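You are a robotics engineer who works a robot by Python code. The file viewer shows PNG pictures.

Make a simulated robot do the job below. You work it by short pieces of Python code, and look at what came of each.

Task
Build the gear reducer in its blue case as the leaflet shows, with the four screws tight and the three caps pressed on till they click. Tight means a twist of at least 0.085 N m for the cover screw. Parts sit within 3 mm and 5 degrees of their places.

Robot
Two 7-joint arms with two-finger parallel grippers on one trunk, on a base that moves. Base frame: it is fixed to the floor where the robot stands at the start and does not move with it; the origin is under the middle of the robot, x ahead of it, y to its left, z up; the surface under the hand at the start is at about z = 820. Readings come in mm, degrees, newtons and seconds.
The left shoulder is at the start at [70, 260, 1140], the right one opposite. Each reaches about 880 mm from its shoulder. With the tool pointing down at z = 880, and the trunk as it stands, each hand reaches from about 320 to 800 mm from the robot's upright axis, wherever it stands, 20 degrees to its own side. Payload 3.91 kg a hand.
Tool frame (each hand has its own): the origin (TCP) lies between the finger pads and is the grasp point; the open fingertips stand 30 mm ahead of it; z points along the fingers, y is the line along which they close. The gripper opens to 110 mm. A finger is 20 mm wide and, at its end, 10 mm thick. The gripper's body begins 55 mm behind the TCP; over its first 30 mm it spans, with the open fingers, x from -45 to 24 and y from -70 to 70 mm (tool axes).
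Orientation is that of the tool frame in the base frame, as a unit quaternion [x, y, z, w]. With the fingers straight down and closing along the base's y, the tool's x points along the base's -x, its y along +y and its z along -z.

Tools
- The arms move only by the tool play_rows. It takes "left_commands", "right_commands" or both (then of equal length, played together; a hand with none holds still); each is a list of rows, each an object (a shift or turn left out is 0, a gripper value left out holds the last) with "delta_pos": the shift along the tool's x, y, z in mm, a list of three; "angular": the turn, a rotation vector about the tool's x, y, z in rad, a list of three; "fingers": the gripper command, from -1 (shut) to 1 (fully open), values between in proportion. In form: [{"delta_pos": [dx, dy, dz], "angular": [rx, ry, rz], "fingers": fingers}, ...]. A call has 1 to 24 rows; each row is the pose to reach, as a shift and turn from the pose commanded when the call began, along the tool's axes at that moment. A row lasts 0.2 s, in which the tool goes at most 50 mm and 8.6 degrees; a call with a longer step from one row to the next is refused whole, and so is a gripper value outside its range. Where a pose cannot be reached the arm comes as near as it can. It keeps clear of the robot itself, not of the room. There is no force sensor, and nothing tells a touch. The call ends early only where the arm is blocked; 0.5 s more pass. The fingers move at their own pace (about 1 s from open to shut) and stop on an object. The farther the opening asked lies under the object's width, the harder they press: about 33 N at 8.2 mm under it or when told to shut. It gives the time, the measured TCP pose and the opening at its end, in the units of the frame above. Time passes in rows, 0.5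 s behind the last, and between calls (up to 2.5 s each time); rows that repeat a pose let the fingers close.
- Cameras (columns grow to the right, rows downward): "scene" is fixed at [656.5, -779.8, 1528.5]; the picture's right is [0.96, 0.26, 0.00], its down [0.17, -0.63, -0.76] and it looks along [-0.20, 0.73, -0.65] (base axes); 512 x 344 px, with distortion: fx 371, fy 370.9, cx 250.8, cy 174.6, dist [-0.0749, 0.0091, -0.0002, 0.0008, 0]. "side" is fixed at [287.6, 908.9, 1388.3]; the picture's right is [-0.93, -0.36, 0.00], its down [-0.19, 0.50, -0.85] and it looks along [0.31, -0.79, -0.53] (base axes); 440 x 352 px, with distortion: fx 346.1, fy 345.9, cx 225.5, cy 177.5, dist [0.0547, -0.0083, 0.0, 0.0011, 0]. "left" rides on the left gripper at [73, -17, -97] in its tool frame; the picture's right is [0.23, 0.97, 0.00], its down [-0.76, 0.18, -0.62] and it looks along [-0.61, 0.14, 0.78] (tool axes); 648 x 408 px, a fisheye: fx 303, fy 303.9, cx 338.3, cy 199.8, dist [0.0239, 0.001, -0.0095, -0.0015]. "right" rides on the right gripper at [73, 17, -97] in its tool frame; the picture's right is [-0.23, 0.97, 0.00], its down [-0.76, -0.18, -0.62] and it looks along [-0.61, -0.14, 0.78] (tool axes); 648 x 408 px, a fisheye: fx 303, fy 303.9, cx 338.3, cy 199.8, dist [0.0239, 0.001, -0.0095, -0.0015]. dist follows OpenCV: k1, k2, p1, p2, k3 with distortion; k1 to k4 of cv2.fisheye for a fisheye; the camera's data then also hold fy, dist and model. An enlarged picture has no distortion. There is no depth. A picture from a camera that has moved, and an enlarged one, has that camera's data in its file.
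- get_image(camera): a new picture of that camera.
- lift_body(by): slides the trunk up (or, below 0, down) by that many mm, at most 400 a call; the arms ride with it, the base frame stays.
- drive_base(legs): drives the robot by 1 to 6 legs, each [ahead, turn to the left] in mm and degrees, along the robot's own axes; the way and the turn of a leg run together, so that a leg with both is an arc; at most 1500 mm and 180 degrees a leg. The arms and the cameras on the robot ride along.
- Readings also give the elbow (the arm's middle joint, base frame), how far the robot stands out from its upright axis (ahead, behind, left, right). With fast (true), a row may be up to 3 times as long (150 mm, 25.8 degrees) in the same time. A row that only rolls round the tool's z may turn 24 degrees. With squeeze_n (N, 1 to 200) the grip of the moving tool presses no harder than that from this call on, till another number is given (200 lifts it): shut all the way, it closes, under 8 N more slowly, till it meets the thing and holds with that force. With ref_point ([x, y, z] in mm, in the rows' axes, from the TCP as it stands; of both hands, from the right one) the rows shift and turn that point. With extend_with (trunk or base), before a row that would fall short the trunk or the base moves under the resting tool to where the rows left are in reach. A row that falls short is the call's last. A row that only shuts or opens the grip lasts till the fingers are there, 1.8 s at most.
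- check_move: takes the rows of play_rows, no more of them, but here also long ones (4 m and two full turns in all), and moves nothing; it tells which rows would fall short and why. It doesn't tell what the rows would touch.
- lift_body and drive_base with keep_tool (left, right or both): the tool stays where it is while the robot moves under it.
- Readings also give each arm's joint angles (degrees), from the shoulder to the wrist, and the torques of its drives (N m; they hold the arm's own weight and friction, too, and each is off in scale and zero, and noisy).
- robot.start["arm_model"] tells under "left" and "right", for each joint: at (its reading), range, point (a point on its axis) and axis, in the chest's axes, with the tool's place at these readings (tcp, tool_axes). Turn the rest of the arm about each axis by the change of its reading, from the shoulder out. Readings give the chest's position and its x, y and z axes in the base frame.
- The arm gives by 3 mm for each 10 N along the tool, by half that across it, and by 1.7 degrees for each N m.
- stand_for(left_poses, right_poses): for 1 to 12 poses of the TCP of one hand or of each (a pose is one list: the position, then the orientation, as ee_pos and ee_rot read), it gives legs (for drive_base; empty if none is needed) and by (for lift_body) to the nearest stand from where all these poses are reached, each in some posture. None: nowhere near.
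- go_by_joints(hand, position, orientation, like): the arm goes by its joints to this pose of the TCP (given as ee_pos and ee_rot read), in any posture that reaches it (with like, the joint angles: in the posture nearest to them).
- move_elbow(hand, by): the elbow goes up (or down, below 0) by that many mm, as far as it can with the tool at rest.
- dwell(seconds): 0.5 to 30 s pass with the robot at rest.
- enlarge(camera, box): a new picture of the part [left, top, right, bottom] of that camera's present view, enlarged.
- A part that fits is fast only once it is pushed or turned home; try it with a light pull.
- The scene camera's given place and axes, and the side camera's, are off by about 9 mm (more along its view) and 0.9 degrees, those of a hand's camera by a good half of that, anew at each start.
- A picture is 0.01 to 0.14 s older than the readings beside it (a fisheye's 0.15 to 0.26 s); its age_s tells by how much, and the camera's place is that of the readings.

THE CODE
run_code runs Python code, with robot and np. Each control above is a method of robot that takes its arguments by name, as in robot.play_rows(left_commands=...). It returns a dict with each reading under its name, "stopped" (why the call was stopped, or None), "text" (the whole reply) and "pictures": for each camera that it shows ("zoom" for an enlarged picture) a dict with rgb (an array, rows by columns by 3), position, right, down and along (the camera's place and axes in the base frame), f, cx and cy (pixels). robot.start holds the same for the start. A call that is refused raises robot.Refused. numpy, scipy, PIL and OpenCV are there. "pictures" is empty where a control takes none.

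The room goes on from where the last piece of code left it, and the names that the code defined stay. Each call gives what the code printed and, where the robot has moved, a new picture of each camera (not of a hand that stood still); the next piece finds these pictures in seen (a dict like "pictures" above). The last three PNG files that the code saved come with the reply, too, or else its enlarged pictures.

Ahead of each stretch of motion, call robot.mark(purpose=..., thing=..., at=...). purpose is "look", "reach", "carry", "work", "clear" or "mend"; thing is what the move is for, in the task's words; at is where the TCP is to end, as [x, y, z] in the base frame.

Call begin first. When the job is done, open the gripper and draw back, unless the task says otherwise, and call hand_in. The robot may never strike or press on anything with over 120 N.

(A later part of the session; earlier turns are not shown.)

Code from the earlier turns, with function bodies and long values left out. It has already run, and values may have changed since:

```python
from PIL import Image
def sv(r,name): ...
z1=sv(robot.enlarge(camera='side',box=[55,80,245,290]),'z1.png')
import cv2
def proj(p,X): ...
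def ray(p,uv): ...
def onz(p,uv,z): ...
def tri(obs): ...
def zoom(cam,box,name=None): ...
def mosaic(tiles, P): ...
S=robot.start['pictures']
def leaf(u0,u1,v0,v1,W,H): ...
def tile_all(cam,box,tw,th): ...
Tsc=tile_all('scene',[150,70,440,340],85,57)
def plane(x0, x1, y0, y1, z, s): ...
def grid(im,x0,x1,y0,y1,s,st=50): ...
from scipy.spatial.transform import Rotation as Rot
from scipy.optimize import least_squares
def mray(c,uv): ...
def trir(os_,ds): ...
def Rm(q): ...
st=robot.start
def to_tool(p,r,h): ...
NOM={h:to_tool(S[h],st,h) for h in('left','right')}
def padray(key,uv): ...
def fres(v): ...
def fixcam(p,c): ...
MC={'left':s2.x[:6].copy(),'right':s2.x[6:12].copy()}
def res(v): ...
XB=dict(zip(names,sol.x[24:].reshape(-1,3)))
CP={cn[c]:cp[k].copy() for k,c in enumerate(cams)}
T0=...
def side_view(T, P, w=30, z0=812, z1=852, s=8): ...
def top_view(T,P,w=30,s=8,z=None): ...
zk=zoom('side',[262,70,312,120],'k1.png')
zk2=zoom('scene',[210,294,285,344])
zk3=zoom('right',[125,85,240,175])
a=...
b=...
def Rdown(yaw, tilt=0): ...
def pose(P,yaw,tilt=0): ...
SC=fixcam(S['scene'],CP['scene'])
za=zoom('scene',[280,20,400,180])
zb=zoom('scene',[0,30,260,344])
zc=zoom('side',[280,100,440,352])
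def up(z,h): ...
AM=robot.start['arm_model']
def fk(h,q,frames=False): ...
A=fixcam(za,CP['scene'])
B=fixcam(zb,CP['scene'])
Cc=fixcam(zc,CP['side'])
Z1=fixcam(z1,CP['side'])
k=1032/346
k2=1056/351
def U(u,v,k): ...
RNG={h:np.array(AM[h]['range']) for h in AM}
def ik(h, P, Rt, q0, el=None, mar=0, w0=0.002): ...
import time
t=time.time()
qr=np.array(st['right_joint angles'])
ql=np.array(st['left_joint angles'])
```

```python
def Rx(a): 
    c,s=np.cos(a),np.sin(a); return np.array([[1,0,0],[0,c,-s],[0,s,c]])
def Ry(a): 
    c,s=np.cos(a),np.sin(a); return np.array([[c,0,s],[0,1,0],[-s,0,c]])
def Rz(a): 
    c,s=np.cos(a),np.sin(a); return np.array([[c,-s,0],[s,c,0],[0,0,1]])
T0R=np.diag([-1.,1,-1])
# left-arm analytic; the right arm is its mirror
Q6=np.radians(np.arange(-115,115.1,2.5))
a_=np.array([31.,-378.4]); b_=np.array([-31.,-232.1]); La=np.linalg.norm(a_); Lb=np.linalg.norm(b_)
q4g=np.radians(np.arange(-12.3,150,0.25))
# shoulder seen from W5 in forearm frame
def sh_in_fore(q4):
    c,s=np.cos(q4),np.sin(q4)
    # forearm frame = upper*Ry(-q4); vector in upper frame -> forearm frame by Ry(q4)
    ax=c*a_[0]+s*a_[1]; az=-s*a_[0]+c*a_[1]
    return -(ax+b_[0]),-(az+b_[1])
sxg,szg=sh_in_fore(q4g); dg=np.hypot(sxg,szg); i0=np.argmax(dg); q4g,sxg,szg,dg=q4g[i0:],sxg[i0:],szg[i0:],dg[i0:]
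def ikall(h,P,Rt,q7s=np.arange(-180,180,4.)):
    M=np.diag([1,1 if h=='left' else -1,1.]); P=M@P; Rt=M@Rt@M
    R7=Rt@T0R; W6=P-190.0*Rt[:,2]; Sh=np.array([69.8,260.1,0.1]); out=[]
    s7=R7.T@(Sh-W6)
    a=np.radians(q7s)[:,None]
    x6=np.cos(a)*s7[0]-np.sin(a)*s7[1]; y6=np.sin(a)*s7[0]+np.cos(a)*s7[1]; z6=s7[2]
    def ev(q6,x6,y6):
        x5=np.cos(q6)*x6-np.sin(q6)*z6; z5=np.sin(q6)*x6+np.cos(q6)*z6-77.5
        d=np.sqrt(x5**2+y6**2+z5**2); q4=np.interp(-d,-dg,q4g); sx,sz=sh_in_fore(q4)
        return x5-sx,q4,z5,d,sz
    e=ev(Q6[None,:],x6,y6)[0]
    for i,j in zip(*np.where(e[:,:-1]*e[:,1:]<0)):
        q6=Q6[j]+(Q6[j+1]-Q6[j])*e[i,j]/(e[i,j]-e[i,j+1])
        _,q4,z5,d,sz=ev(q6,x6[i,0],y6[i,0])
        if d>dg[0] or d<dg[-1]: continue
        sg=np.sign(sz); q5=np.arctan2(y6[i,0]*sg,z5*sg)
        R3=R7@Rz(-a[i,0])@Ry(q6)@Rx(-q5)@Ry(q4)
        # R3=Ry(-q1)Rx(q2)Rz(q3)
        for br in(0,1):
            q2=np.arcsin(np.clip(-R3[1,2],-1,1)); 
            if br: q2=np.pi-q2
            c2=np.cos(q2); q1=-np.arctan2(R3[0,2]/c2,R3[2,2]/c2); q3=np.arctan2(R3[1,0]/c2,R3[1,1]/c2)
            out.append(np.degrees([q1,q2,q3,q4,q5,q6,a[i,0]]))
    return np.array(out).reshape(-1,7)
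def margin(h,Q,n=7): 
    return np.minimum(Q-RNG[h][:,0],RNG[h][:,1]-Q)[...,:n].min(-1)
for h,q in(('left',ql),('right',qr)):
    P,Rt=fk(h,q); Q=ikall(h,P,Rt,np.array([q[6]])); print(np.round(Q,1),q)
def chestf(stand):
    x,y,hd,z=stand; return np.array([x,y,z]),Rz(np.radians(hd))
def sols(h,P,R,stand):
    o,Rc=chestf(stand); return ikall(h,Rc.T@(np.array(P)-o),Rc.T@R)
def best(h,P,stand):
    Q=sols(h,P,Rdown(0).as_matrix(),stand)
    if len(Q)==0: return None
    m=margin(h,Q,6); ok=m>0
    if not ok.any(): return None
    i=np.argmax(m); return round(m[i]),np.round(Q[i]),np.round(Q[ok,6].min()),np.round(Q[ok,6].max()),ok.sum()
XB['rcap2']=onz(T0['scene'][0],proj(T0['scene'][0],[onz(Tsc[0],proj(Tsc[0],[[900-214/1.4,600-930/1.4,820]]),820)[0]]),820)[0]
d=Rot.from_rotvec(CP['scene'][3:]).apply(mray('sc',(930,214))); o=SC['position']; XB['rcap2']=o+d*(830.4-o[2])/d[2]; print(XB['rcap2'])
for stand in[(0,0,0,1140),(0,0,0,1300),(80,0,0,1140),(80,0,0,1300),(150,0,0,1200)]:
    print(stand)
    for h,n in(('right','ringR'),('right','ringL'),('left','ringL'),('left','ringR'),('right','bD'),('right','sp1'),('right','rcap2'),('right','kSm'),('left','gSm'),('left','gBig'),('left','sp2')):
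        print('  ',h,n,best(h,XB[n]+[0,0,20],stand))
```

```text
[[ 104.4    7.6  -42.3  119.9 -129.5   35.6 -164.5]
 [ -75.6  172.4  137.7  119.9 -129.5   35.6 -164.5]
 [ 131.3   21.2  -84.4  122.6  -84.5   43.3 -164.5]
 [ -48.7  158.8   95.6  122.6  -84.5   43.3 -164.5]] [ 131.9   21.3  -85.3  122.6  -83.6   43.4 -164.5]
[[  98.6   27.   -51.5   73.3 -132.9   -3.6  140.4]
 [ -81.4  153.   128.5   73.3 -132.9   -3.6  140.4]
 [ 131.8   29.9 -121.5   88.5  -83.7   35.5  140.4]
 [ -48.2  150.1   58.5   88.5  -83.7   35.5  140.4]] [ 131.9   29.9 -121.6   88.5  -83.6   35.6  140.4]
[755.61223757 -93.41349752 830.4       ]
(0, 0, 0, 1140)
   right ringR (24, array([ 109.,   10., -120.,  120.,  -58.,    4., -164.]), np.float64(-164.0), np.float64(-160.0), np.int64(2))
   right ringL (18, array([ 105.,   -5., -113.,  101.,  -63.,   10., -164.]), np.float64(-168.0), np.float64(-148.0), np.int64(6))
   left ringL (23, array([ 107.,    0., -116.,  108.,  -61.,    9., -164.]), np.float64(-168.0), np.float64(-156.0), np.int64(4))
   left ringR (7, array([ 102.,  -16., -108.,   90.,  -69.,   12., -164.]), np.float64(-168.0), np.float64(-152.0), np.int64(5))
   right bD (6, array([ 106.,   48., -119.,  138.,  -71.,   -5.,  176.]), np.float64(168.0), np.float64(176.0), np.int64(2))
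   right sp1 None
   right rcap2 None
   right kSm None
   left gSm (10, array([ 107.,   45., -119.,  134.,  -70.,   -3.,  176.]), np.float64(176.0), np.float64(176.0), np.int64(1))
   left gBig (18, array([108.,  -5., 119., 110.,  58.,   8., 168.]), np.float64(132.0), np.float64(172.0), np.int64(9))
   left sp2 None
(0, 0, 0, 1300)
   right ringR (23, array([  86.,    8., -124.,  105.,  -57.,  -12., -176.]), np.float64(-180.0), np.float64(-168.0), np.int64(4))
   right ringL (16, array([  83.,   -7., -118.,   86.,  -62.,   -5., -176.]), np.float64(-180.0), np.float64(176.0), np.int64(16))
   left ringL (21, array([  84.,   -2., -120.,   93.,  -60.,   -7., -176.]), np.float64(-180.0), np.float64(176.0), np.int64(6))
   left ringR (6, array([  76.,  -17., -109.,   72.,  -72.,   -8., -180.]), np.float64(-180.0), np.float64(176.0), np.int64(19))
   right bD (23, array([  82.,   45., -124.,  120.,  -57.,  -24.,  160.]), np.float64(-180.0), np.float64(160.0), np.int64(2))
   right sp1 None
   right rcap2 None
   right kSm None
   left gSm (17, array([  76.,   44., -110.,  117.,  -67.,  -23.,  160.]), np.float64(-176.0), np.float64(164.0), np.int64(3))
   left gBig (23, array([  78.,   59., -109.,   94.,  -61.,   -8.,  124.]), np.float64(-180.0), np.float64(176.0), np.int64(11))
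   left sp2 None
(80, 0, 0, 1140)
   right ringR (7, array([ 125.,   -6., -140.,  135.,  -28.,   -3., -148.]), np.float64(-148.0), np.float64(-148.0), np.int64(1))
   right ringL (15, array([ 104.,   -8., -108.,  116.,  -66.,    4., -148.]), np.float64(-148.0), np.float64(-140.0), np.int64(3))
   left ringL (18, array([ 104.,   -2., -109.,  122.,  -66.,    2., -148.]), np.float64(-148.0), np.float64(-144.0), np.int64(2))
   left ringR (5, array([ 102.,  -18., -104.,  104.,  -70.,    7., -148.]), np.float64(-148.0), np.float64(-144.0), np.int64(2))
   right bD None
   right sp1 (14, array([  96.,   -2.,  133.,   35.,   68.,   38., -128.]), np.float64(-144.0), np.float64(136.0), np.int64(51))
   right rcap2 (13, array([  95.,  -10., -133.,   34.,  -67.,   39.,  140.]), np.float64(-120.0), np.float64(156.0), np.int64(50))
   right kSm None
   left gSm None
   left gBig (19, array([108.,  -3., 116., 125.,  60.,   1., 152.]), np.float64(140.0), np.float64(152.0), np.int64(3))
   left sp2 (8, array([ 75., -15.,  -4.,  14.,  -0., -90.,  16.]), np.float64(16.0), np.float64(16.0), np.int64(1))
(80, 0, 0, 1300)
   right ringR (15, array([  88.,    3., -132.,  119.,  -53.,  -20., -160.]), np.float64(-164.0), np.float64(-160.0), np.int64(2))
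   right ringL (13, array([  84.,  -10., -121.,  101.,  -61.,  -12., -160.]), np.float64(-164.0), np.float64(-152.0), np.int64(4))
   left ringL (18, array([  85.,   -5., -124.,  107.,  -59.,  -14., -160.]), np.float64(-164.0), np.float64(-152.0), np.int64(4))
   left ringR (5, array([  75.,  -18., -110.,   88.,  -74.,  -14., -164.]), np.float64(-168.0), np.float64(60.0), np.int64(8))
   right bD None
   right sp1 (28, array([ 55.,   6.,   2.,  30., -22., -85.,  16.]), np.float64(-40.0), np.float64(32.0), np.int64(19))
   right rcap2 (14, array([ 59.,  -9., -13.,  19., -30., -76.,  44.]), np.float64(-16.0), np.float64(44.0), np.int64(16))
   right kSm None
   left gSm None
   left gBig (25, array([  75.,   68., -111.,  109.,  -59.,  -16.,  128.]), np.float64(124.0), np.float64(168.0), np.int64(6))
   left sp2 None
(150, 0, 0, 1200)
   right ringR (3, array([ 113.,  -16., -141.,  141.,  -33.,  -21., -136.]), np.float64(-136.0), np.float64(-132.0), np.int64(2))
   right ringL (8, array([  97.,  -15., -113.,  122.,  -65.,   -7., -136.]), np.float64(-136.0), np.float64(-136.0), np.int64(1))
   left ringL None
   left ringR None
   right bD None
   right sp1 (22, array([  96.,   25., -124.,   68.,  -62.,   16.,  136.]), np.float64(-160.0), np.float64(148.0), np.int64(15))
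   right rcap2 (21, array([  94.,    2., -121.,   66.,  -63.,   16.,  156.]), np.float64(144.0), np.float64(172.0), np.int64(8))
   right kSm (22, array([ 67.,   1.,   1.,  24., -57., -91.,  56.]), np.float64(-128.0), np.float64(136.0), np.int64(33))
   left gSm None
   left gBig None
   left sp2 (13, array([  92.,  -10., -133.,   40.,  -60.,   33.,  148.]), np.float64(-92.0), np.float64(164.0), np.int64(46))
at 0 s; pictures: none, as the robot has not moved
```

```python
def ikall(h,P,Rt,st7=2.):
    M=np.diag([1,1 if h=='left' else -1,1.]); P=M@P; Rt=M@Rt@M
    R7=Rt@T0R; W6=P-190.0*Rt[:,2]; Sh=np.array([69.8,260.1,0.1]); out=[]
    s7=R7.T@(Sh-W6); z6=s7[2]
    def ev(q6,a):
        x6=np.cos(a)*s7[0]-np.sin(a)*s7[1]; y6=np.sin(a)*s7[0]+np.cos(a)*s7[1]
        x5=np.cos(q6)*x6-np.sin(q6)*z6; z5=np.sin(q6)*x6+np.cos(q6)*z6-77.5
        d=np.sqrt(x5**2+y6**2+z5**2); q4=np.interp(-d,-dg,q4g); sx,sz=sh_in_fore(q4)
        return x5-sx,q4,z5,d,sz,y6
    A7=np.radians(np.arange(-180,180.1,st7))
    e=ev(Q6[None,:],A7[:,None])[0]; cand=[]
    for i,j in zip(*np.where(e[:,:-1]*e[:,1:]<0)): cand.append((Q6[j]+(Q6[j+1]-Q6[j])*e[i,j]/(e[i,j]-e[i,j+1]),A7[i]))
    for i,j in zip(*np.where(e[:-1]*e[1:]<0)): cand.append((Q6[j],A7[i]+(A7[i+1]-A7[i])*e[i,j]/(e[i,j]-e[i+1,j])))
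    for q6,a in cand:
        _,q4,z5,d,sz,y6=ev(q6,a)
        if d>dg[0] or d<dg[-1]: continue
        sg=np.sign(sz); q5=np.arctan2(y6*sg,z5*sg)
        if abs(q5)>1.5: continue
        R3=R7@Rz(-a)@Ry(q6)@Rx(-q5)@Ry(q4)
        for br in(0,1):
            q2=np.arcsin(np.clip(-R3[1,2],-1,1)); 
            if br: q2=np.pi-q2
            c2=np.cos(q2); q1=-np.arctan2(R3[0,2]/c2,R3[2,2]/c2); q3=np.arctan2(R3[1,0]/c2,R3[1,1]/c2)
            out.append(np.degrees([q1,q2,q3,q4,q5,q6,a]))
    return np.array(out).reshape(-1,7)
def best(h,P,stand,fam='up',R=None):
    Q=sols(h,P,Rdown(0).as_matrix() if R is None else R,stand)
    if len(Q)==0: return None
    Q=Q[(Q[:,2]<-60)&(Q[:,4]<0)] if fam=='up' else Q[np.abs(Q[:,2])<60]
    if len(Q)==0: return None
    m=margin(h,Q,6); i=np.argmax(m)
    return int(round(m[i])),[int(v) for v in np.round(Q[i])]
pts=[('right','ringR',20),('right','ringL',20),('right','ringR',160),('left','ringL',20),('left','ringR',20),('right','bD',20),('right','bE',20),('right','sp1',20),('right','rcap2',20),('right','kSm',20),('left','gSm',20),('left','gBig',20),('left','sp2',20)]
for stand in[(0,0,0,1140),(0,0,0,1240),(80,0,0,1240),(160,0,0,1240)]:
    print(stand)
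    for h,n,dz in pts:
        print('  ',h,n,dz,best(h,XB[n]+[0,0,dz],stand),'   ',best(h,XB[n]+[0,0,dz],stand,'dn'))

CMD={h:[np.array(st[h+'_ee_pos']),Rot.from_quat([0,1,0,0])] for h in('left','right')}
GR={'left':1.0,'right':1.0}
LAST=dict(st)
def op2f(mm): return float(np.clip(mm/55-1,-1,1))
def mkrows(h,poses,fing=None,base=None):
    P0,R0=base or CMD[h]; rows=[]
    for i,(P,R) in enumerate(poses):
        r={'delta_pos':[float(v) for v in R0.inv().apply(np.array(P)-P0)],'angular':[float(v) for v in (R0.inv()*R).as_rotvec()]}
        if fing is not None and fing[i] is not None: r['fingers']=float(fing[i])
        rows.append(r)
    return rows
def yaw_of(R): 
    v=R.apply([0,1,0]); return np.degrees(np.arctan2(-v[0],v[1]))
def curve(pts,rad=40):
    # polyline with rounded corners, densely sampled
    pts=[np.array(p,float) for p in pts]; out=[pts[0]]
    for i in range(1,len(pts)-1):
        a,b,c=pts[i-1:i+2]; la=np.linalg.norm(b-a); lc=np.linalg.norm(c-b)
        if la<1e-6 or lc<1e-6: continue
        ra=min(rad,la*(0.5 if i>1 else 0.6)); rc=min(rad,lc*(0.5 if i<len(pts)-2 else 0.6))
        p=b+(a-b)*ra/la; q=b+(c-b)*rc/lc
        for t in np.linspace(0,1,12): out.append((1-t)**2*p+2*t*(1-t)*b+t*t*q)
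    out.append(pts[-1]); out=np.array(out)
    s=np.r_[0,np.cumsum(np.linalg.norm(np.diff(out,axis=0),axis=1))]
    return out,s
def prof(n,e=0.3):
    t=np.linspace(0,1,n*20+1); v=np.minimum(1,np.minimum(t/e,(1-t)/e)+0.12); s=np.r_[0,np.cumsum((v[1:]+v[:-1])/2)]; return (s/s[-1])[20::20]
def plan(h,pts,R1=None,v=42,w=7.5,rad=40,rs=(0,1),n=None,dyaw=None,base=None):
    P0,R0=base or CMD[h]; R1=R0 if R1 is None else R1
    C,s=curve([P0]+list(pts),rad); rv=(R1*R0.inv()).as_rotvec()
    if dyaw is not None: rv=np.array([0,0,np.radians(dyaw)])
    for N in ([n] if n else range(1,200)):
        u=prof(N); Ps=np.array([np.interp(u*s[-1],s,C[:,k]) for k in range(3)]).T if s[-1]>1e-9 else np.tile(P0,(N,1))
        ur=np.clip((u-rs[0])/(rs[1]-rs[0]),0,1)
        if np.linalg.norm(np.diff(np.vstack([P0,Ps]),axis=0),axis=1).max()<=v and np.degrees(np.linalg.norm(rv))*np.diff(np.r_[0,ur]).max()<=w: break
    return [(Ps[i],Rot.from_rotvec(rv*ur[i])*R0) for i in range(N)]
def chk(h,poses):
    idx=np.unique(np.linspace(0,len(poses)-1,min(24,len(poses))).round().astype(int))
    r=robot.check_move(**{h+'_commands':mkrows(h,[poses[i] for i in idx])}); return r['text']
YC=-7.95
p=plan('right',[[403,-239,960],[403,-239,885]],Rdown(YC+90))
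print(len(p),chk('right',p))
for tgt in([367,-307,856],[437,21,874],[421,-97,874]):
    p2=p+plan('right',[[403,-239,960],tgt[:2]+[960],tgt],base=p[-1]); print(tgt,chk('right',p2))
```

```text
(0, 0, 0, 1140)
   right ringR 20 (24, [109, 10, -120, 120, -58, 4, -164])     (-23, [-71, 170, 60, 120, -58, 4, -164])
   right ringL 20 (18, [105, -5, -112, 101, -64, 10, -164])     (-42, [-68, 189, 57, 103, -51, 14, -160])
   right ringR 160 (23, [131, 12, -119, 121, -53, 25, -162])     (-22, [-47, 169, 59, 121, -50, 25, -162])
   left ringL 20 (23, [107, 0, -116, 108, -61, 9, -164])     (-35, [-69, 182, 58, 108, -53, 11, -162])
   left ringR 20 (8, [99, -15, -104, 89, -74, 9, -166])     (-53, [-67, 200, 58, 93, -49, 19, -156])
   right bD 20 (6, [106, 48, -119, 138, -71, -5, 176])     (0, [-55, 147, 26, 137, -40, -7, 174])
   right bE 20 (-2, [94, 4, -149, 25, -60, 53, 124])     (18, [72, 9, 7, 20, -63, -95, 52])
   right sp1 20 None     None
   right rcap2 20 None     None
   right kSm 20 None     None
   left gSm 20 (10, [107, 45, -119, 134, -70, -3, 176])     (-50, [-55, 197, -29, 134, 33, -3, 174])
   left gBig 20 (14, [113, 61, -129, 108, -70, 5, 135])     (15, [-51, 131, 20, 110, -46, 10, 140])
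   left sp2 20 None     None
(0, 0, 0, 1240)
   right ringR 20 (24, [93, 10, -121, 112, -60, -7, -171])     (-23, [-87, 170, 59, 112, -60, -7, -171])
   right ringL 20 (16, [89, -6, -112, 93, -68, -2, -172])     (-41, [-86, 188, 59, 94, -58, 2, -168])
   right ringR 160 (23, [117, 9, -122, 121, -54, 10, -162])     (-24, [-63, 171, 58, 121, -54, 10, -162])
   left ringL 20 (22, [93, -1, -119, 100, -61, -2, -170])     (-36, [-84, 183, 56, 101, -55, 0, -168])
   left ringR 20 (7, [83, -16, -106, 80, -75, -4, -174])     (-48, [46, -71, 49, 77, 86, -12, -91])
   right bD 20 (6, [101, 40, -141, 128, -49, -18, 168])     (-12, [-69, 159, 11, 129, -18, -18, 170])
   right bE 20 (-12, [83, 3, -159, 20, -39, 56, 140])     (26, [60, 6, 3, 29, -29, -89, 22])
   right sp1 20 None     None
   right rcap2 20 None     None
   right kSm 20 None     None
   left gSm 20 (16, [88, 44, -116, 125, -68, -16, 168])     (-10, [-76, 146, 36, 126, -45, -15, 170])
   left gBig 20 (23, [94, 60, -122, 101, -61, -3, 130])     (1, [-65, 144, 3, 105, -17, 6, 146])
   left sp2 20 None     None
(80, 0, 0, 1240)
   right ringR 20 (18, [94, 5, -124, 126, -59, -16, -154])     (-28, [-86, 175, 56, 126, -59, -16, -154])
   right ringL 20 (14, [90, -9, -115, 108, -66, -7, -155])     (-45, [-85, 192, 58, 109, -57, -5, -153])
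   right ringR 160 (7, [128, 0, -131, 137, -36, 2, -147])     (-28, [-59, 175, 59, 137, -50, 3, -146])
   left ringL 20 (19, [91, -3, -117, 114, -65, -10, -155])     (-38, [-87, 185, 60, 115, -60, -9, -154])
   left ringR 20 (5, [83, -18, -107, 95, -76, -7, -157])     (-55, [7, -78, 13, 93, 84, -12, -95])
   right bD 20 (2, [92, 45, -134, 142, -59, -31, 178])     (-8, [-74, 154, 13, 141, -23, -34, 172])
   right bE 20 (23, [90, 23, -123, 61, -61, 15, 132])     (5, [39, 3, 4, 71, -1, -110, -4])
   right sp1 20 (5, [83, 5, -142, 20, -58, 44, 122])     (26, [61, 9, 4, 28, -53, -89, 44])
   right rcap2 20 (0, [83, -14, -147, 23, -53, 45, 146])     (16, [64, -7, -13, 20, -55, -80, 66])
   right kSm 20 None     None
   left gSm 20 (4, [95, 40, -135, 140, -57, -28, -180])     (-11, [-77, 149, 28, 139, -40, -29, 178])
   left gBig 20 (22, [95, 69, -124, 117, -62, -11, 134])     (5, [-61, 135, 2, 118, -22, -6, 142])
   left sp2 20 None     None
(160, 0, 0, 1240)
   right ringR 20 (6, [95, -7, -130, 138, -56, -25, -134])     (-38, [-89, 185, 54, 138, -63, -25, -133])
   right ringL 20 (8, [87, -15, -114, 119, -71, -14, -138])     (-52, [-84, 199, 57, 120, -57, -11, -136])
   right ringR 160 (-4, [144, -23, -144, 148, -5, -10, -138])     (-40, [-53, 187, 58, 149, -40, -7, -128])
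   left ringL 20 (10, [94, -13, -123, 126, -60, -16, -136])     (-46, [-86, 193, 57, 126, -60, -16, -136])
   left ringR 20 (0, [79, -23, -106, 105, -81, -12, -141])     (-53, [-47, -76, -36, 105, 81, -12, -95])
   right bD 20 None     None
   right bE 20 (23, [91, 33, -120, 87, -61, 3, 144])     (-11, [-77, 156, 31, 91, -37, 12, 156])
   right sp1 20 (24, [91, 25, -123, 68, -60, 13, 136])     (2, [37, 3, 4, 77, -1, -113, -4])
   right rcap2 20 (24, [90, 2, -122, 65, -60, 12, 156])     (4, [36, -11, -14, 75, -1, -111, 18])
   right kSm 20 (5, [84, -4, -142, 22, -57, 43, 132])     (24, [62, 1, -2, 27, -55, -88, 55])
   left gSm 20 (-26, [100, 16, -173, 150, -14, -49, 176])     (-17, [-80, 164, 7, 150, -14, -49, 176])
   left gBig 20 (-5, [113, 74, -152, 129, -53, -19, 136])     (5, [-61, 139, -16, 130, -4, -18, 138])
   left sp2 20 (14, [88, -9, -132, 40, -59, 29, 148])     (14, [61, -9, -7, 28, -70, -88, 82])
15 every row is in reach
[367, -307, 856] every row is in reach
[437, 21, 874] every row is in reach
[421, -97, 874] every row is in reach
at 0 s; pictures: scene, side
```

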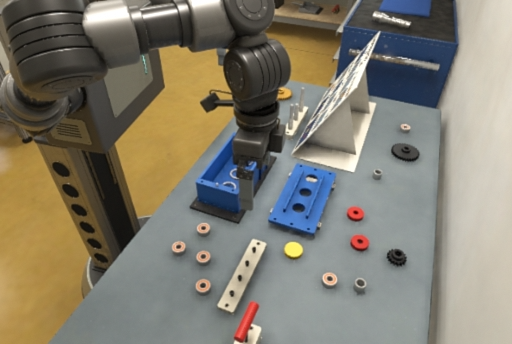

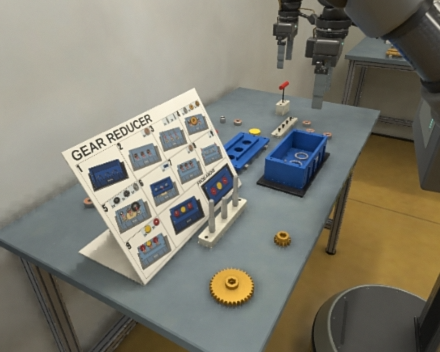

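```python
LOG=[]
def play(d,fing=None,squeeze=None,quiet=False):
    # d: {hand: poses}; fing: {hand: list}
    N=max(len(v) for v in d.values()); fing=fing or {}
    d={h:list(v)+[v[-1]]*(N-len(v)) for h,v in d.items()}
    fing={h:list(v)+[None]*(N-len(v)) for h,v in fing.items()}
    global LAST
    nch=int(np.ceil(N/24)); cuts=np.linspace(0,N,nch+1).round().astype(int)
    for a,b in zip(cuts[:-1],cuts[1:]):
        kw={h+'_commands':mkrows(h,d[h][a:b],fing[h][a:b] if h in fing else None) for h in d}
        if squeeze is not None: kw['squeeze_n']=squeeze
        r=robot.play_rows(**kw); LAST=r
        for h in d: CMD[h]=[np.array(d[h][b-1][0],float),d[h][b-1][1]]
        LOG.append((r['time_s'],{h:(CMD[h][0].copy(),CMD[h][1]) for h in d},{k:v for k,v in r.items() if k not in('pictures',)}))
        if r['stopped']: print('STOPPED',r['stopped']); print(r['text']); raise RuntimeError('stopped')
    if not quiet:
        for h in d: rep(h)
    return r
def rep(h,r=None):
    r=r or LAST; P=np.array(r[h+'_ee_pos']); R=Rot.from_quat(r[h+'_ee_rot'])
    print(h,'t',r['time_s'],'pos',P,'err',np.round(P-CMD[h][0],1),'rot err',np.round(np.degrees((R*CMD[h][1].inv()).as_rotvec()),2),'open',r[h+'_opening'],'q',r[h+'_joint angles'],'chest',r['chest position'])
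def ramp(a,b,N,i0=0.2,i1=0.7):
    return [a+(b-a)*float(np.clip(((i+1)/N-i0)/(i1-i0),0,1)) for i in range(N)]
pr=plan('right',[[403,-239.2,950],[403,-239.2,885]],Rdown(YC+90),rs=(0,.9))
pl=plan('left',[[530.5,220,1030],[530.5,220,975]],Rdown(YC+90),rs=(0,.9),n=None)
print(len(pr),len(pl),chk('left',pl))
robot.mark(purpose='reach',thing='first bearing (left hand: first shaft)',at=[403,-239,885])
r=play({'right':pr,'left':pl},{'right':ramp(1,op2f(52),len(pr)),'left':ramp(1,op2f(36),len(pl))})
print(r['text']); print(r['pictures'].keys())
```

```text
16 16 every row is in reach
right t 3.8 pos [ 401.3 -238.5  885.7] err [-1.7  0.7  0.7] rot err [-0.25 -0.06  0.08] open 52.3 q [114.6, 33.0, -124.1, 132.8, -61.9, 2.1, 102.0] chest [-0.6, 0.6, 1139.6]
left t 3.8 pos [529.8 220.5 976.6] err [-0.7  0.5  1.6] rot err [ 0.24 -0.1  -0.  ] open 35.9 q [119.9, 26.2, -119.3, 102.7, -69.5, 22.5, -114.2] chest [-0.6, 0.6, 1139.6]
time_s: 3.8
left_ee_pos: [529.8, 220.5, 976.6]
left_ee_rot: [-0.656, 0.754, 0.001, 0.002]
left_opening: 35.9
left_joint angles: [119.9, 26.2, -119.3, 102.7, -69.5, 22.5, -114.2]
left_joint torques: [18.89, -1.34, 7.39, -2.28, 0.04, -0.15, 0.0]
left_elbow: [379.3, 399.9, 1303.9]
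right_ee_pos: [401.3, -238.5, 885.7]
right_ee_rot: [-0.657, 0.754, -0.002, -0.001]
right_opening: 52.3
right_joint angles: [114.6, 33.0, -124.1, 132.8, -61.9, 2.1, 102.0]
right_joint torques: [18.8, -0.79, 6.67, -0.88, -0.28, 0.12, -0.27]
right_elbow: [375.4, -445.1, 1262.7]
left joints allow a turn about the tool's z of: [60.0, -290.0]
right joints allow a turn about the tool's z of: [70.0, -270.0]
trunk travel left (down, up): [-650.0, 290.0]
robot x, y, heading: [-2.1, -3.0, 0.0]
stands out: [588.0, 284.0, 479.0, 523.0]
chest position: [-0.6, 0.6, 1139.6]
chest axes: [[1.0, 0.0, 0.0], [0.0, 1.0, -0.0002], [0.0, 0.0002, 1.0]]
dict_keys([])
at 4 s; pictures: scene, right, left, side
```

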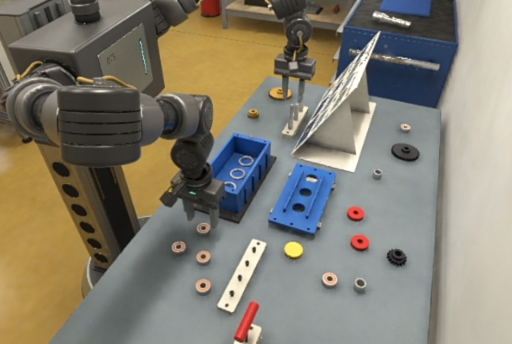

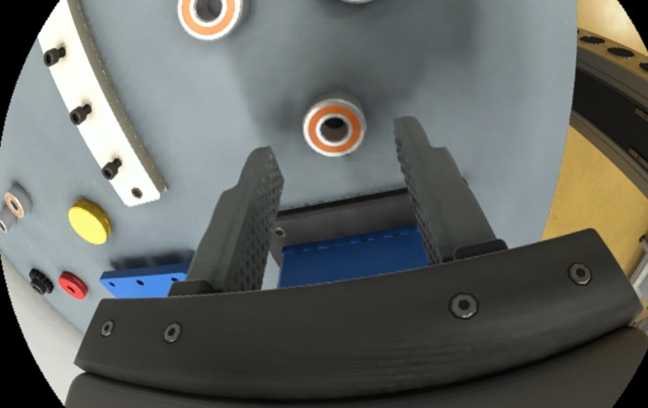

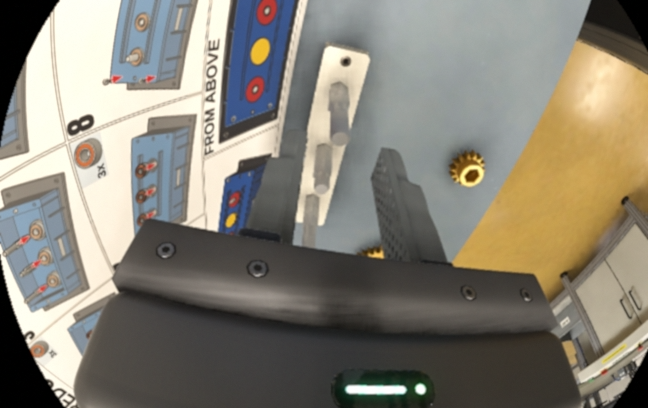

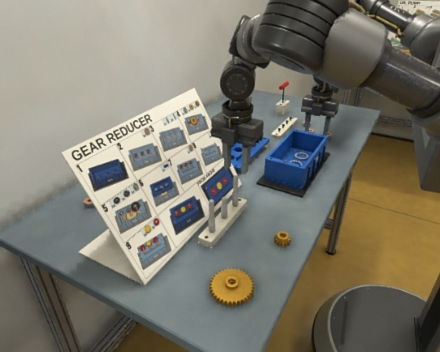

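```python
from scipy.ndimage import map_coordinates, gaussian_filter, gaussian_filter1d
def ortho3(p):
    M=np.array([p['right'],p['down'],p['along']]); u,s,vt=np.linalg.svd(M); M=u@vt; q=dict(p); q['right'],q['down'],q['along']=M; return q
MOUNT={h:ortho3(fixcam({k:v for k,v in NOM[h].items() if k!='rgb'},MC[h])) for h in NOM}
def hcam(h,p=None,pose=None):
    P,R=pose or CMD[h]; m=MOUNT[h]; q=dict(p if p is not None else m)
    q['position']=P+R.apply(m['position'])
    for k in('right','down','along'): q[k]=R.apply(m[k])
    return q
SZ={'scene':(512,344),'side':(440,352),'left':(648,408),'right':(648,408)}
def camof(c,p=None):
    if c in('left','right'): return hcam(c,p)
    return fixcam(p if p is not None else S[c],CP[c])
def look(c,P,w=25,hz=0,maxpx=None):
    P=np.array(P,float); a=np.linspace(0,2*np.pi,16)
    pts=np.vstack([P+np.c_[w*np.cos(a),w*np.sin(a),0*a+dz] for dz in({0,hz})])
    uv=proj(camof(c),pts); W,H=SZ[c]
    lo=np.clip(uv.min(0)-2,0,[W-12,H-12]); hi=np.clip(uv.max(0)+2,lo+12,[W,H])
    if maxpx is None: return [camof(c,zoom(c,[lo[0],lo[1],hi[0],hi[1]]))]
    nx,ny=np.ceil((hi-lo)/maxpx).astype(int); T=[]
    for i in range(nx):
        for j in range(ny):
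            a=lo+(hi-lo)*[i/nx,j/ny]-4; b=lo+(hi-lo)*[(i+1)/nx,(j+1)/ny]+4
            T.append(camof(c,zoom(c,[max(a[0],0),max(a[1],0),min(b[0],W),min(b[1],H)])))
    return T
orange=lambda im:(im[...,0]-im[...,2])
lum=lambda im:im.mean(-1)
white=lambda im:im[...,0]
def edges_circle(T,P,r,fn,sign,dr=1.5,ang=None,n=120):
    a=np.radians(np.linspace(0,360,n,endpoint=False) if ang is None else np.array(ang)); rr=np.arange(r-dr,r+dr,0.04)
    Q=np.array(P)+np.dstack([np.outer(np.cos(a),rr),np.outer(np.sin(a),rr),np.zeros((len(a),len(rr)))])
    im=fn(mosaic(T,Q).astype(float)); g=gaussian_filter1d(im,3,axis=1,order=1,mode='nearest')
    g=g*sign if sign else np.abs(g)
    j=g.argmax(1); s=g.max(1); ok=(j>2)&(j<len(rr)-3)&(s>0.3*np.median(s))
    return Q[np.arange(len(a)),j][ok],s[ok]
def fit_circle(T,P,r,fn,sign,free='r',dr=1.5,ang=None,it=2):
    P=np.array(P,float); o=T[0]['position']
    for k in range(it):
        E,s=edges_circle(T,P,r,fn,sign,dr if k==0 else min(dr,0.8),ang); D=E-o
        def f(v):
            z=v[2] if free=='z' else P[2]; rad=v[2] if free=='r' else r
            X=o+D*((z-o[2])/D[:,2])[:,None]; return (np.hypot(X[:,0]-v[0],X[:,1]-v[1])-rad)*(P[2]-o[2])/(z-o[2])
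        v0=[P[0],P[1],r if free=='r' else P[2]]
        so=least_squares(f,v0,loss='cauchy',f_scale=0.15); so=least_squares(f,so.x,loss='cauchy',f_scale=0.05); v=so.x
        P=np.array([v[0],v[1],v[2] if free=='z' else P[2]]); r=v[2] if free=='r' else r
    return P,r,float(np.median(np.abs(so.fun))),len(E)
def blob(T,P,fn,w=25,thr=0.5):
    im=fn(top_view(T,P,w=w,s=4).astype(float)); m=(im>im.max()*thr).astype(np.uint8)
    n,lab,stt,cen=cv2.connectedComponentsWithStats(m); i=1+np.argmax(stt[1:,4]); x,y,ww,hh,_=stt[i]
    return np.array([P[0]+w-(y+hh/2-.5)/4,P[1]+w-(x+ww/2-.5)/4,P[2]])
def show(T,P,w=25,s=12,circ=(),z=None):
    im=top_view(T,P,w=w,s=s,z=z).copy(); z=P[2] if z is None else z; o=T[0]['position']
    for C,r in circ:
        a=np.linspace(0,2*np.pi,48,endpoint=False); X=np.array(C)+np.c_[r*np.cos(a),r*np.sin(a),0*a]
        X=o+(X-o)*((z-o[2])/(X[:,2]-o[2]))[:,None]
        for x in X: cv2.circle(im,(int(round((P[1]+w-x[1])*s)),int(round((P[0]+w-x[0])*s))),1,(0,255,0),-1)
    return im
def save(name,*ims):
    H=max(i.shape[0] for i in ims); Image.fromarray(np.hstack([np.pad(i,((0,H-i.shape[0]),(0,0),(0,0))) for i in ims])).save(name)
T=look('right',XB['bA'],24); P=blob(T,XB['bA'],orange)
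o1=fit_circle(T,P,12.9,orange,-1); o2=fit_circle(T,P,9.0,orange,1); print(o1,o2)
for c in('scene','right','left'):
    for n in ('bC','bE','bA'):
        try: print(c,n,fit_circle(T0[c],XB[n],12.9,orange,-1))
        except Exception as e: print(c,n,'-')
Ts=look('left',XB['shaftR'],14,hz=-30)
save('a.png',show(T,P,circ=[o1[:2],o2[:2]]),show(Ts,XB['shaftR'],w=15,s=20,circ=[(XB['shaftR'],4.5)]))
for h in('left','right'):
    g=robot.get_image(camera=h); p=g['pictures'][h]; print(h,p['position'],hcam(h)['position'],to_tool(p,LAST,h)['position'], g.keys())
```

```text
(array([ 403.35949463, -239.71498338,  834.19141387]), np.float64(12.896694461227849), 0.0051541541973945115, 120) (array([ 403.37204008, -239.68447826,  834.19141387]), np.float64(9.045097997373523), 0.020034063042825956, 120)
scene bC (array([ 455.94222404, -388.3333565 ,  834.15370084]), np.float64(12.833505745832941), 0.05988259984333588, 120)
scene bE (array([ 712.26385975, -304.84784765,  834.17775353]), np.float64(12.852826523344277), 0.06580844488165649, 120)
scene bA (array([ 402.49429634, -239.44586284,  834.19141387]), np.float64(12.826410330383267), 0.09390987483108226, 120)
right bC (array([ 456.03293611, -388.66872341,  834.15370084]), np.float64(12.901879466697062), 0.0049837179486571515, 120)
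right bE (array([ 711.81150723, -305.25761792,  834.17775353]), np.float64(12.850165042842987), 0.0403610618751884, 120)
numpy/_core/fromnumeric.py:3860: RuntimeWarning: Mean of empty slice.
  return _methods._mean(a, axis=axis, dtype=dtype,
numpy/_core/_methods.py:144: RuntimeWarning: invalid value encountered in scalar divide
  ret = ret.dtype.type(ret / rcount)
right bA (array([ 403.00640993, -239.18581439,  834.19141387]), np.float64(12.9), nan, 0)
left bC (array([ 456.43563382, -388.90856483,  834.15370084]), np.float64(12.755853523954574), 0.13296090401662486, 120)
left bE (array([ 712.39818693, -305.82965855,  834.17775353]), np.float64(12.849448738246767), 0.12309957912017033, 120)
left bA (array([ 402.98977391, -239.97477555,  834.19141387]), np.float64(12.819063508378179), 0.0483163895608012, 120)
left [ 535.5  145.8 1074.5] [ 540.73917381  143.18504119 1076.73586495] [ 72.76838096 -16.08865223 -98.19830957] dict_keys(['stopped', 'text', 'taken', 'pictures'])
right [ 375.7 -308.9  981.4] [ 378.12507745 -299.77974108  969.77346977] [ 73.63610986  15.56270334 -95.4229301 ] dict_keys(['stopped', 'text', 'taken', 'pictures'])
at 4 s; pictures: a.png
```

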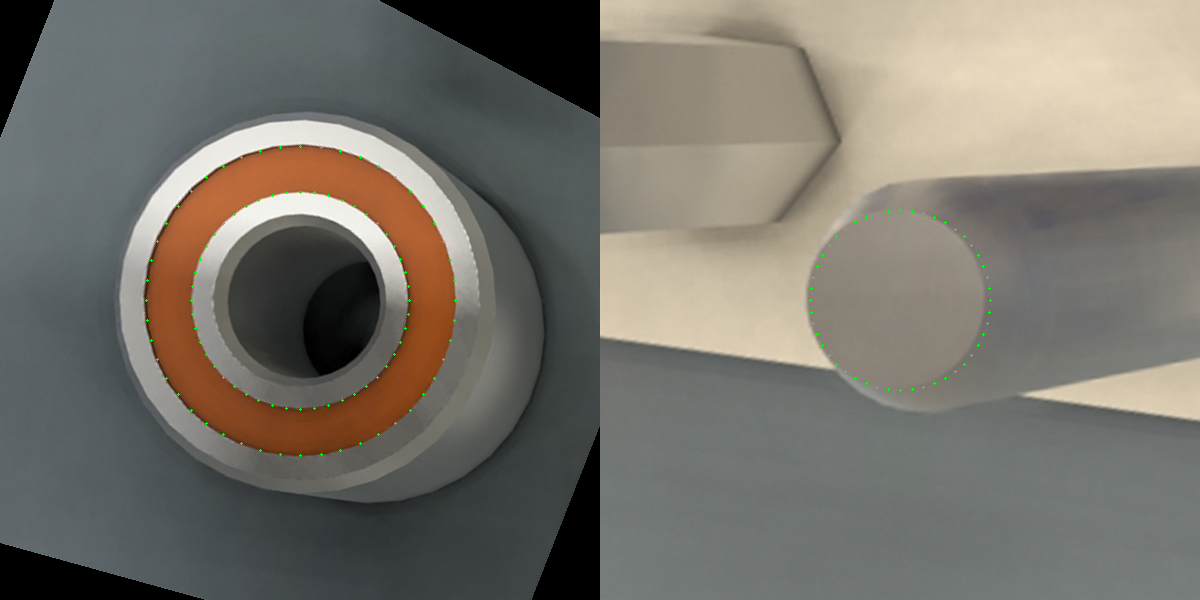

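```python
def goto(h,pts,R1=None,f=None,**kw):
    p=plan(h,pts,R1,**kw); return play({h:p},None if f is None else {h:(ramp(f[0],f[1],len(p),*f[2:]))})
def grip(h,f=-1,squeeze=None,n=1):
    return play({h:[tuple(CMD[h])]*n},{h:[f]*n},squeeze=squeeze)
def down_grip(h,P,R1=None,v=14,squeeze=None):
    p=plan(h,[P],R1,v=v); p=p+[p[-1]]*2
    return play({h:p},{h:[None]*(len(p)-1)+[-1]},squeeze=squeeze)
def tool(h,X): return CMD[h][1].inv().apply(np.array(X)-CMD[h][0])
def world(h,x): return CMD[h][0]+CMD[h][1].apply(x)
robot.mark(purpose='reach',thing='first bearing',at=[403.4,-239.7,856.7])
down_grip('right',[403.4,-239.7,856.7])
RB=12.897
def bearing(c,P,w=22,free='z',ang=None):
    T=look(c,P,w); P=blob(T,P,orange,w=w) if ang is None else P
    o=fit_circle(T,P,RB,orange,-1,free=free,ang=ang); return o,T
o,T=bearing('right',[403.4,-239.7,834.2]); print(o,tool('right',o[0]))
save('a.png',show(T,o[0],circ=[o[:2]]),T[0]['rgb'])
```

```text
right t 5.7 pos [ 402.7 -237.9  857.1] err [-0.7  1.8  0.4] rot err [-0.25 -0.06 -0.08] open 30.4 q [110.2, 32.5, -125.0, 131.1, -61.3, -2.1, 100.8] chest [-0.5, 0.3, 1139.6]
(array([ 403.38756641, -239.86494853,  835.09629999]), 12.897, 0.02016166650995427, 120) [ 1.65082914e-01 -1.04997536e-02  2.16037000e+01]
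at 6 s; pictures: scene, right, side, a.png
```

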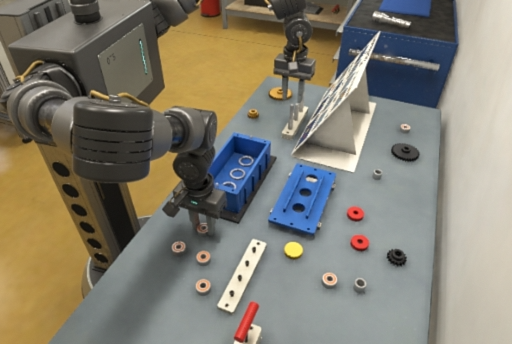

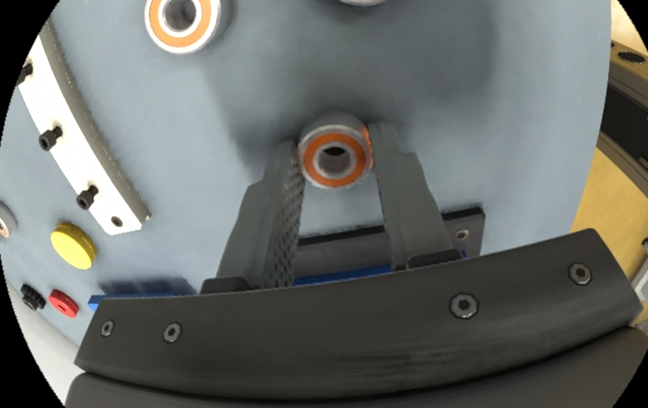

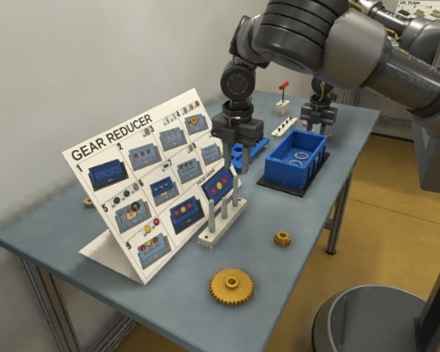

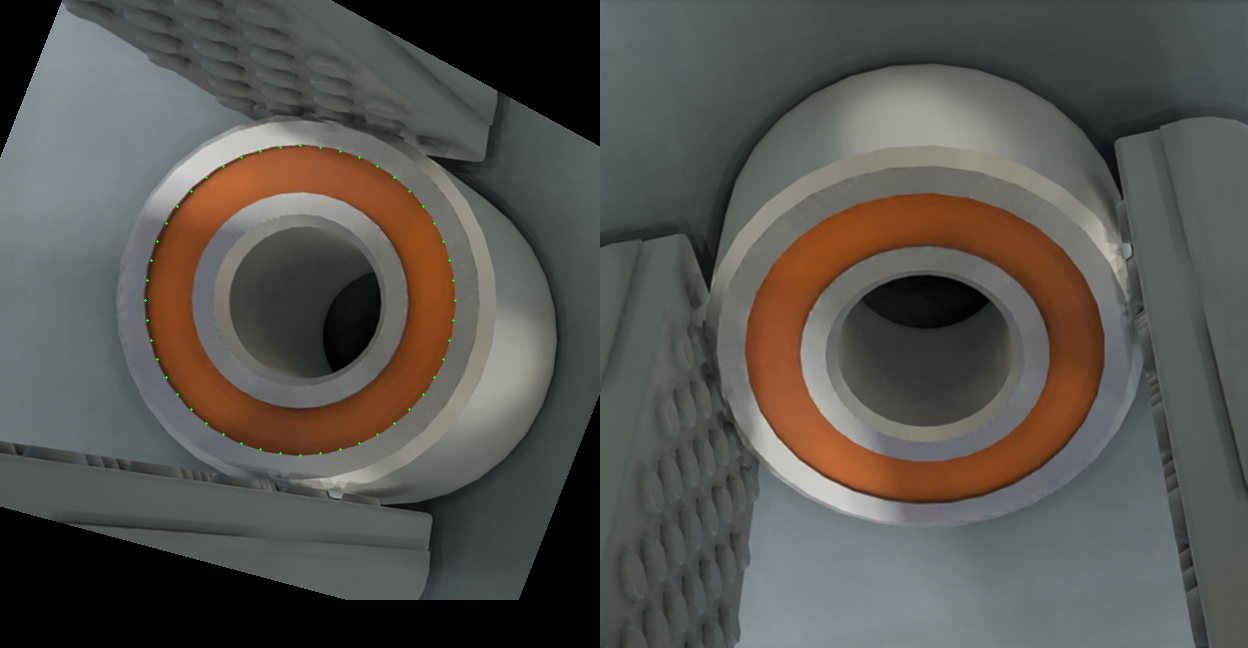

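```python
robot.mark(purpose='carry',thing='first bearing to the left seat',at=[437.1,21.2,935])
goto('right',[[403.4,-239.7,975],[437.1,21.2,975],[437.1,21.2,935]],rad=45)
o,T=bearing('right',world('right',[0,0,21.6])); print(o,tool('right',o[0]))
T=look('right',(XB['ringL']+XB['ringM'])/2,60,maxpx=110)
save('a.png',show(T,(XB['ringL']+XB['ringM'])/2,w=60,s=9,circ=[(XB['ringL'],16.3),(XB['ringM'],16.3),(XB['ringL'],20.8),(XB['ringM'],20.8)]))
```

```text
right t 8.6 pos [435.3  20.9 934.4] err [-1.8 -0.3 -0.6] rot err [-0.25 -0.06 -0.08] open 30.4 q [116.5, -5.0, -112.4, 103.9, -60.0, 19.9, 117.0] chest [-0.2, 0.6, 1140.0]
(array([437.14793115,  21.19099672, 912.96626081]), 12.897, 0.03971714374516076, 120) [ 2.28744954e-03 -4.87157208e-02  2.20337392e+01]
at 9 s; pictures: scene, right, side, a.png
```

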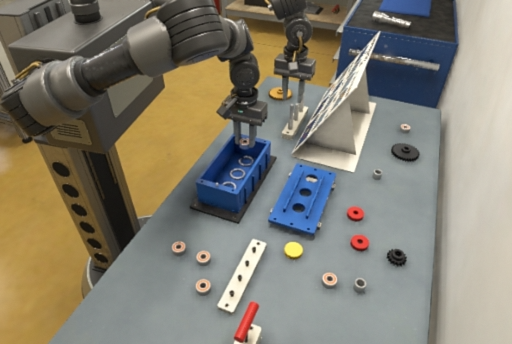

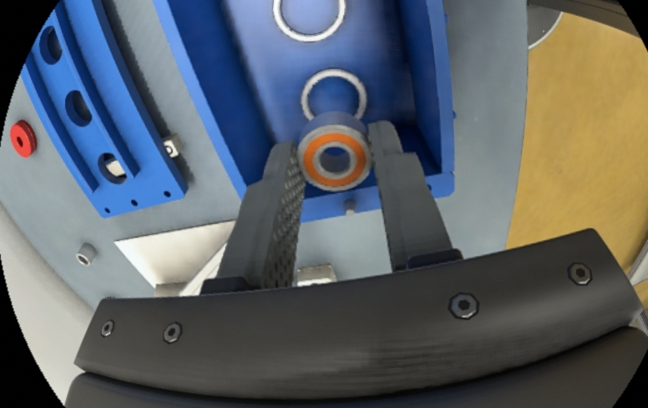

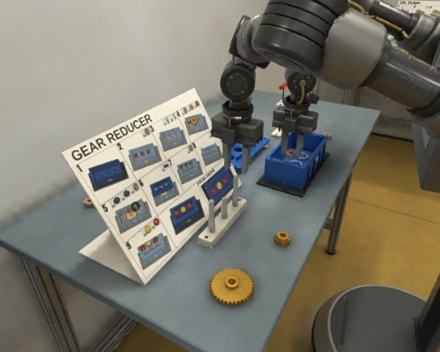

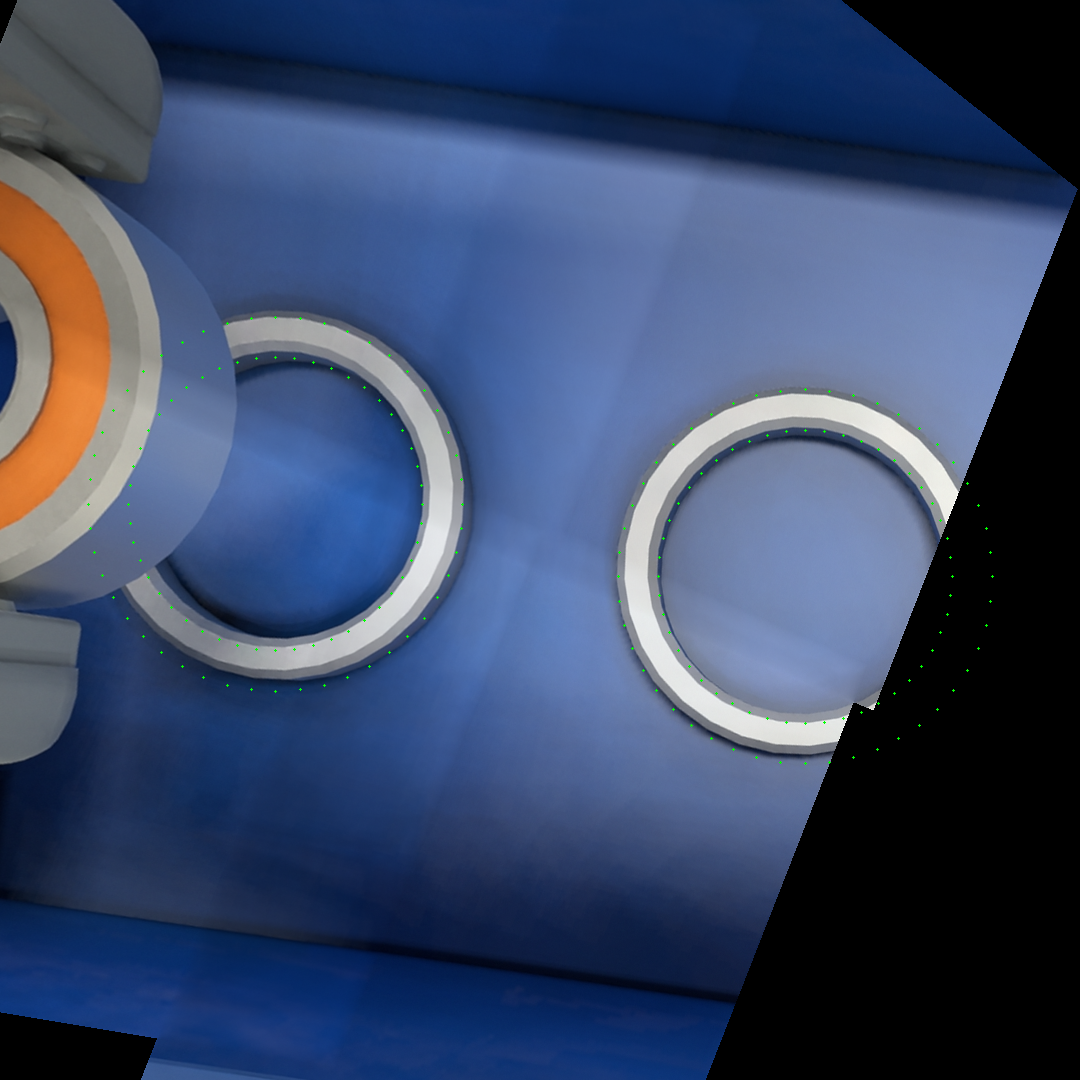

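```python
def fit_ann(T,P,ri,ro,fn,free='r',ang=None,dr=1.2,it=3,sg=1):
    # bright annulus between ri and ro; r_mid is used for depth
    P=np.array(P,float); o=T[0]['position']; rm=(ri+ro)/2; hw=(ro-ri)/2
    for k in range(it):
        d=dr if k==0 else 0.5
        E1,_=edges_circle(T,P,rm-hw,fn,sg,d,ang); E2,_=edges_circle(T,P,rm+hw,fn,-sg,d,ang)
        D=np.vstack([E1,E2])-o; sn=np.r_[-np.ones(len(E1)),np.ones(len(E2))]
        def f(v):
            z=v[2] if free=='z' else P[2]; rad=v[2] if free=='r' else rm
            X=o+D*((z-o[2])/D[:,2])[:,None]; return (np.hypot(X[:,0]-v[0],X[:,1]-v[1])-rad-sn*v[3])*(P[2]-o[2])/(z-o[2])
        so=least_squares(f,[P[0],P[1],rm if free=='r' else P[2],hw],loss='cauchy',f_scale=0.2); so=least_squares(f,so.x,loss='cauchy',f_scale=0.08); v=so.x
        P=np.array([v[0],v[1],v[2] if free=='z' else P[2]]); rm=v[2] if free=='r' else rm; hw=v[3]
    return P,round(rm,3),round(hw,3),round(float(np.median(np.abs(so.fun))),3),len(D)
np.set_printoptions(precision=2,suppress=True)
aL=fit_ann(T,XB['ringL']+[.7,-.2,0],17,19.7,white,ang=np.arange(-230,5,2.)); aM=fit_ann(T,XB['ringM']+[.3,0,0],17,19.7,white,ang=np.arange(-55,195,2.))
print(aL,aM,np.linalg.norm(aL[0]-aM[0]),np.degrees(np.arctan2(*(aL[0]-aM[0])[:2])))
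for c in('left','right'):
    L=[fit_ann(T0[c],XB[n],17,19.7,white) for n in('ringL','ringM','ringR')]
    print(c,L,np.linalg.norm(L[0][0]-L[2][0])/2)
Tb=look('right',world('right',[0,0,22]),22)
b=fit_ann(Tb,world('right',[0,0,22]),9.045,12.897,orange,free='z'); print(b,tool('right',b[0]))
for c,n in(('right','bC'),('right','bE'),('left','bA'),('left','bD'),('scene','bC')): print(c,n,fit_ann(T0[c],XB[n],9.045,12.897,orange))
```

```text
(array([437.68,  21.05, 842.85]), np.float64(18.239), np.float64(1.776), 0.08, 211) (array([429.83, -37.12, 842.85]), np.float64(18.247), np.float64(1.28), 0.021, 250) 58.68953959086736 7.68740736625288
left [(array([437.76,  21.49, 842.85]), np.float64(18.664), np.float64(1.355), 0.021, 240), (array([429.32, -37.72, 842.85]), np.float64(18.049), np.float64(1.819), 0.074, 240), (array([420.92, -96.73, 842.85]), np.float64(18.585), np.float64(2.263), 0.062, 240)] 59.70674354125336
right [(array([437.16,  21.72, 842.85]), np.float64(18.627), np.float64(2.338), 0.045, 240), (array([428.92, -37.68, 842.85]), np.float64(18.616), np.float64(2.315), 0.055, 240), (array([420.55, -96.38, 842.85]), np.float64(17.932), np.float64(2.112), 0.075, 197)] 59.63129117286636
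(array([437.13,  21.15, 913.09]), 10.971, np.float64(1.916), 0.021, 240) [ 0.05 -0.04 21.91]
right bC (array([ 456.03, -388.67,  834.15]), np.float64(10.975), np.float64(1.93), 0.02, 240)
right bE (array([ 711.83, -305.27,  834.18]), np.float64(10.957), np.float64(1.896), 0.024, 240)
left bA (array([ 403.  , -239.99,  834.19]), np.float64(10.939), np.float64(1.884), 0.066, 240)
left bD (array([ 367.08, -307.84,  834.19]), np.float64(10.941), np.float64(1.888), 0.117, 240)
scene bC (array([ 455.95, -388.32,  834.15]), np.float64(10.952), np.float64(1.882), 0.059, 240)
at 9 s; pictures: 225_zoom.png
```

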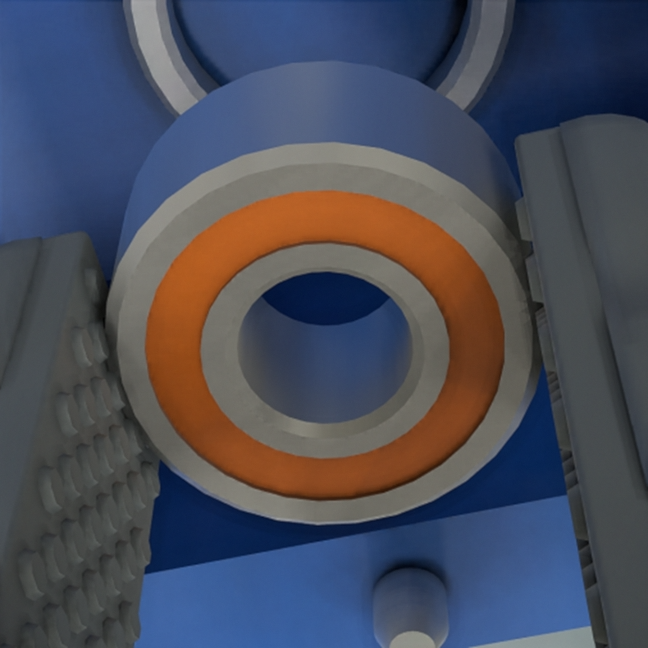

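```python
dark=lambda im:-im[...,2]
ims=[]
for n,r0 in(('csNL',3),('cvNL',3.2),('cvML',3.6),('cvFL',3.2)):
    Tn=look('right',XB[n],10); o=fit_circle(Tn,XB[n],r0,dark,-1,dr=2.2); print(n,XB[n],o)
    ims.append(show(Tn,XB[n],w=10,s=15,circ=[o[:2]]))
save('a.png',*ims)
save('b.png',show(T0['left'],XB['ringL'],w=24,s=11),show(T0['right'],XB['ringL'],w=24,s=11),show(T,XB['ringL'],w=24,s=11))
def radial(T,P,r0=14,r1=23,ang=np.arange(0,360,2.)):
    a=np.radians(ang); rr=np.arange(r0,r1,0.02)
    Q=np.array(P)+np.dstack([np.outer(np.cos(a),rr),np.outer(np.sin(a),rr),np.zeros((len(a),len(rr)))])
    return np.repeat(mosaic(T,Q),3,0)
save('c.png',radial(T0['left'],[437.76,21.49,842.85]),radial(T0['right'],[437.16,21.72,842.85]),radial(T,[437.9,20.7,842.85]),radial(T,aM[0]))
```

```text
csNL [400.9   64.82 897.63] (array([400.46,  64.58, 897.63]), np.float64(2.414056884400663), 0.30818556466850877, 87)
cvNL [593.84  38.07 842.59] (array([591.91,  36.44, 842.59]), np.float64(3.3915746366102675), 0.013805783873372057, 120)
cvML [635.44  32.46 842.59] (array([635.07,  32.53, 842.59]), np.float64(2.9380421190206474), 0.3362294325271964, 102)
cvFL [677.08  26.57 842.61] (array([676.79,  26.41, 842.61]), np.float64(3.734911318246971), 0.31190755698365, 88)
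at 9 s; pictures: a.png, b.png, c.png
```

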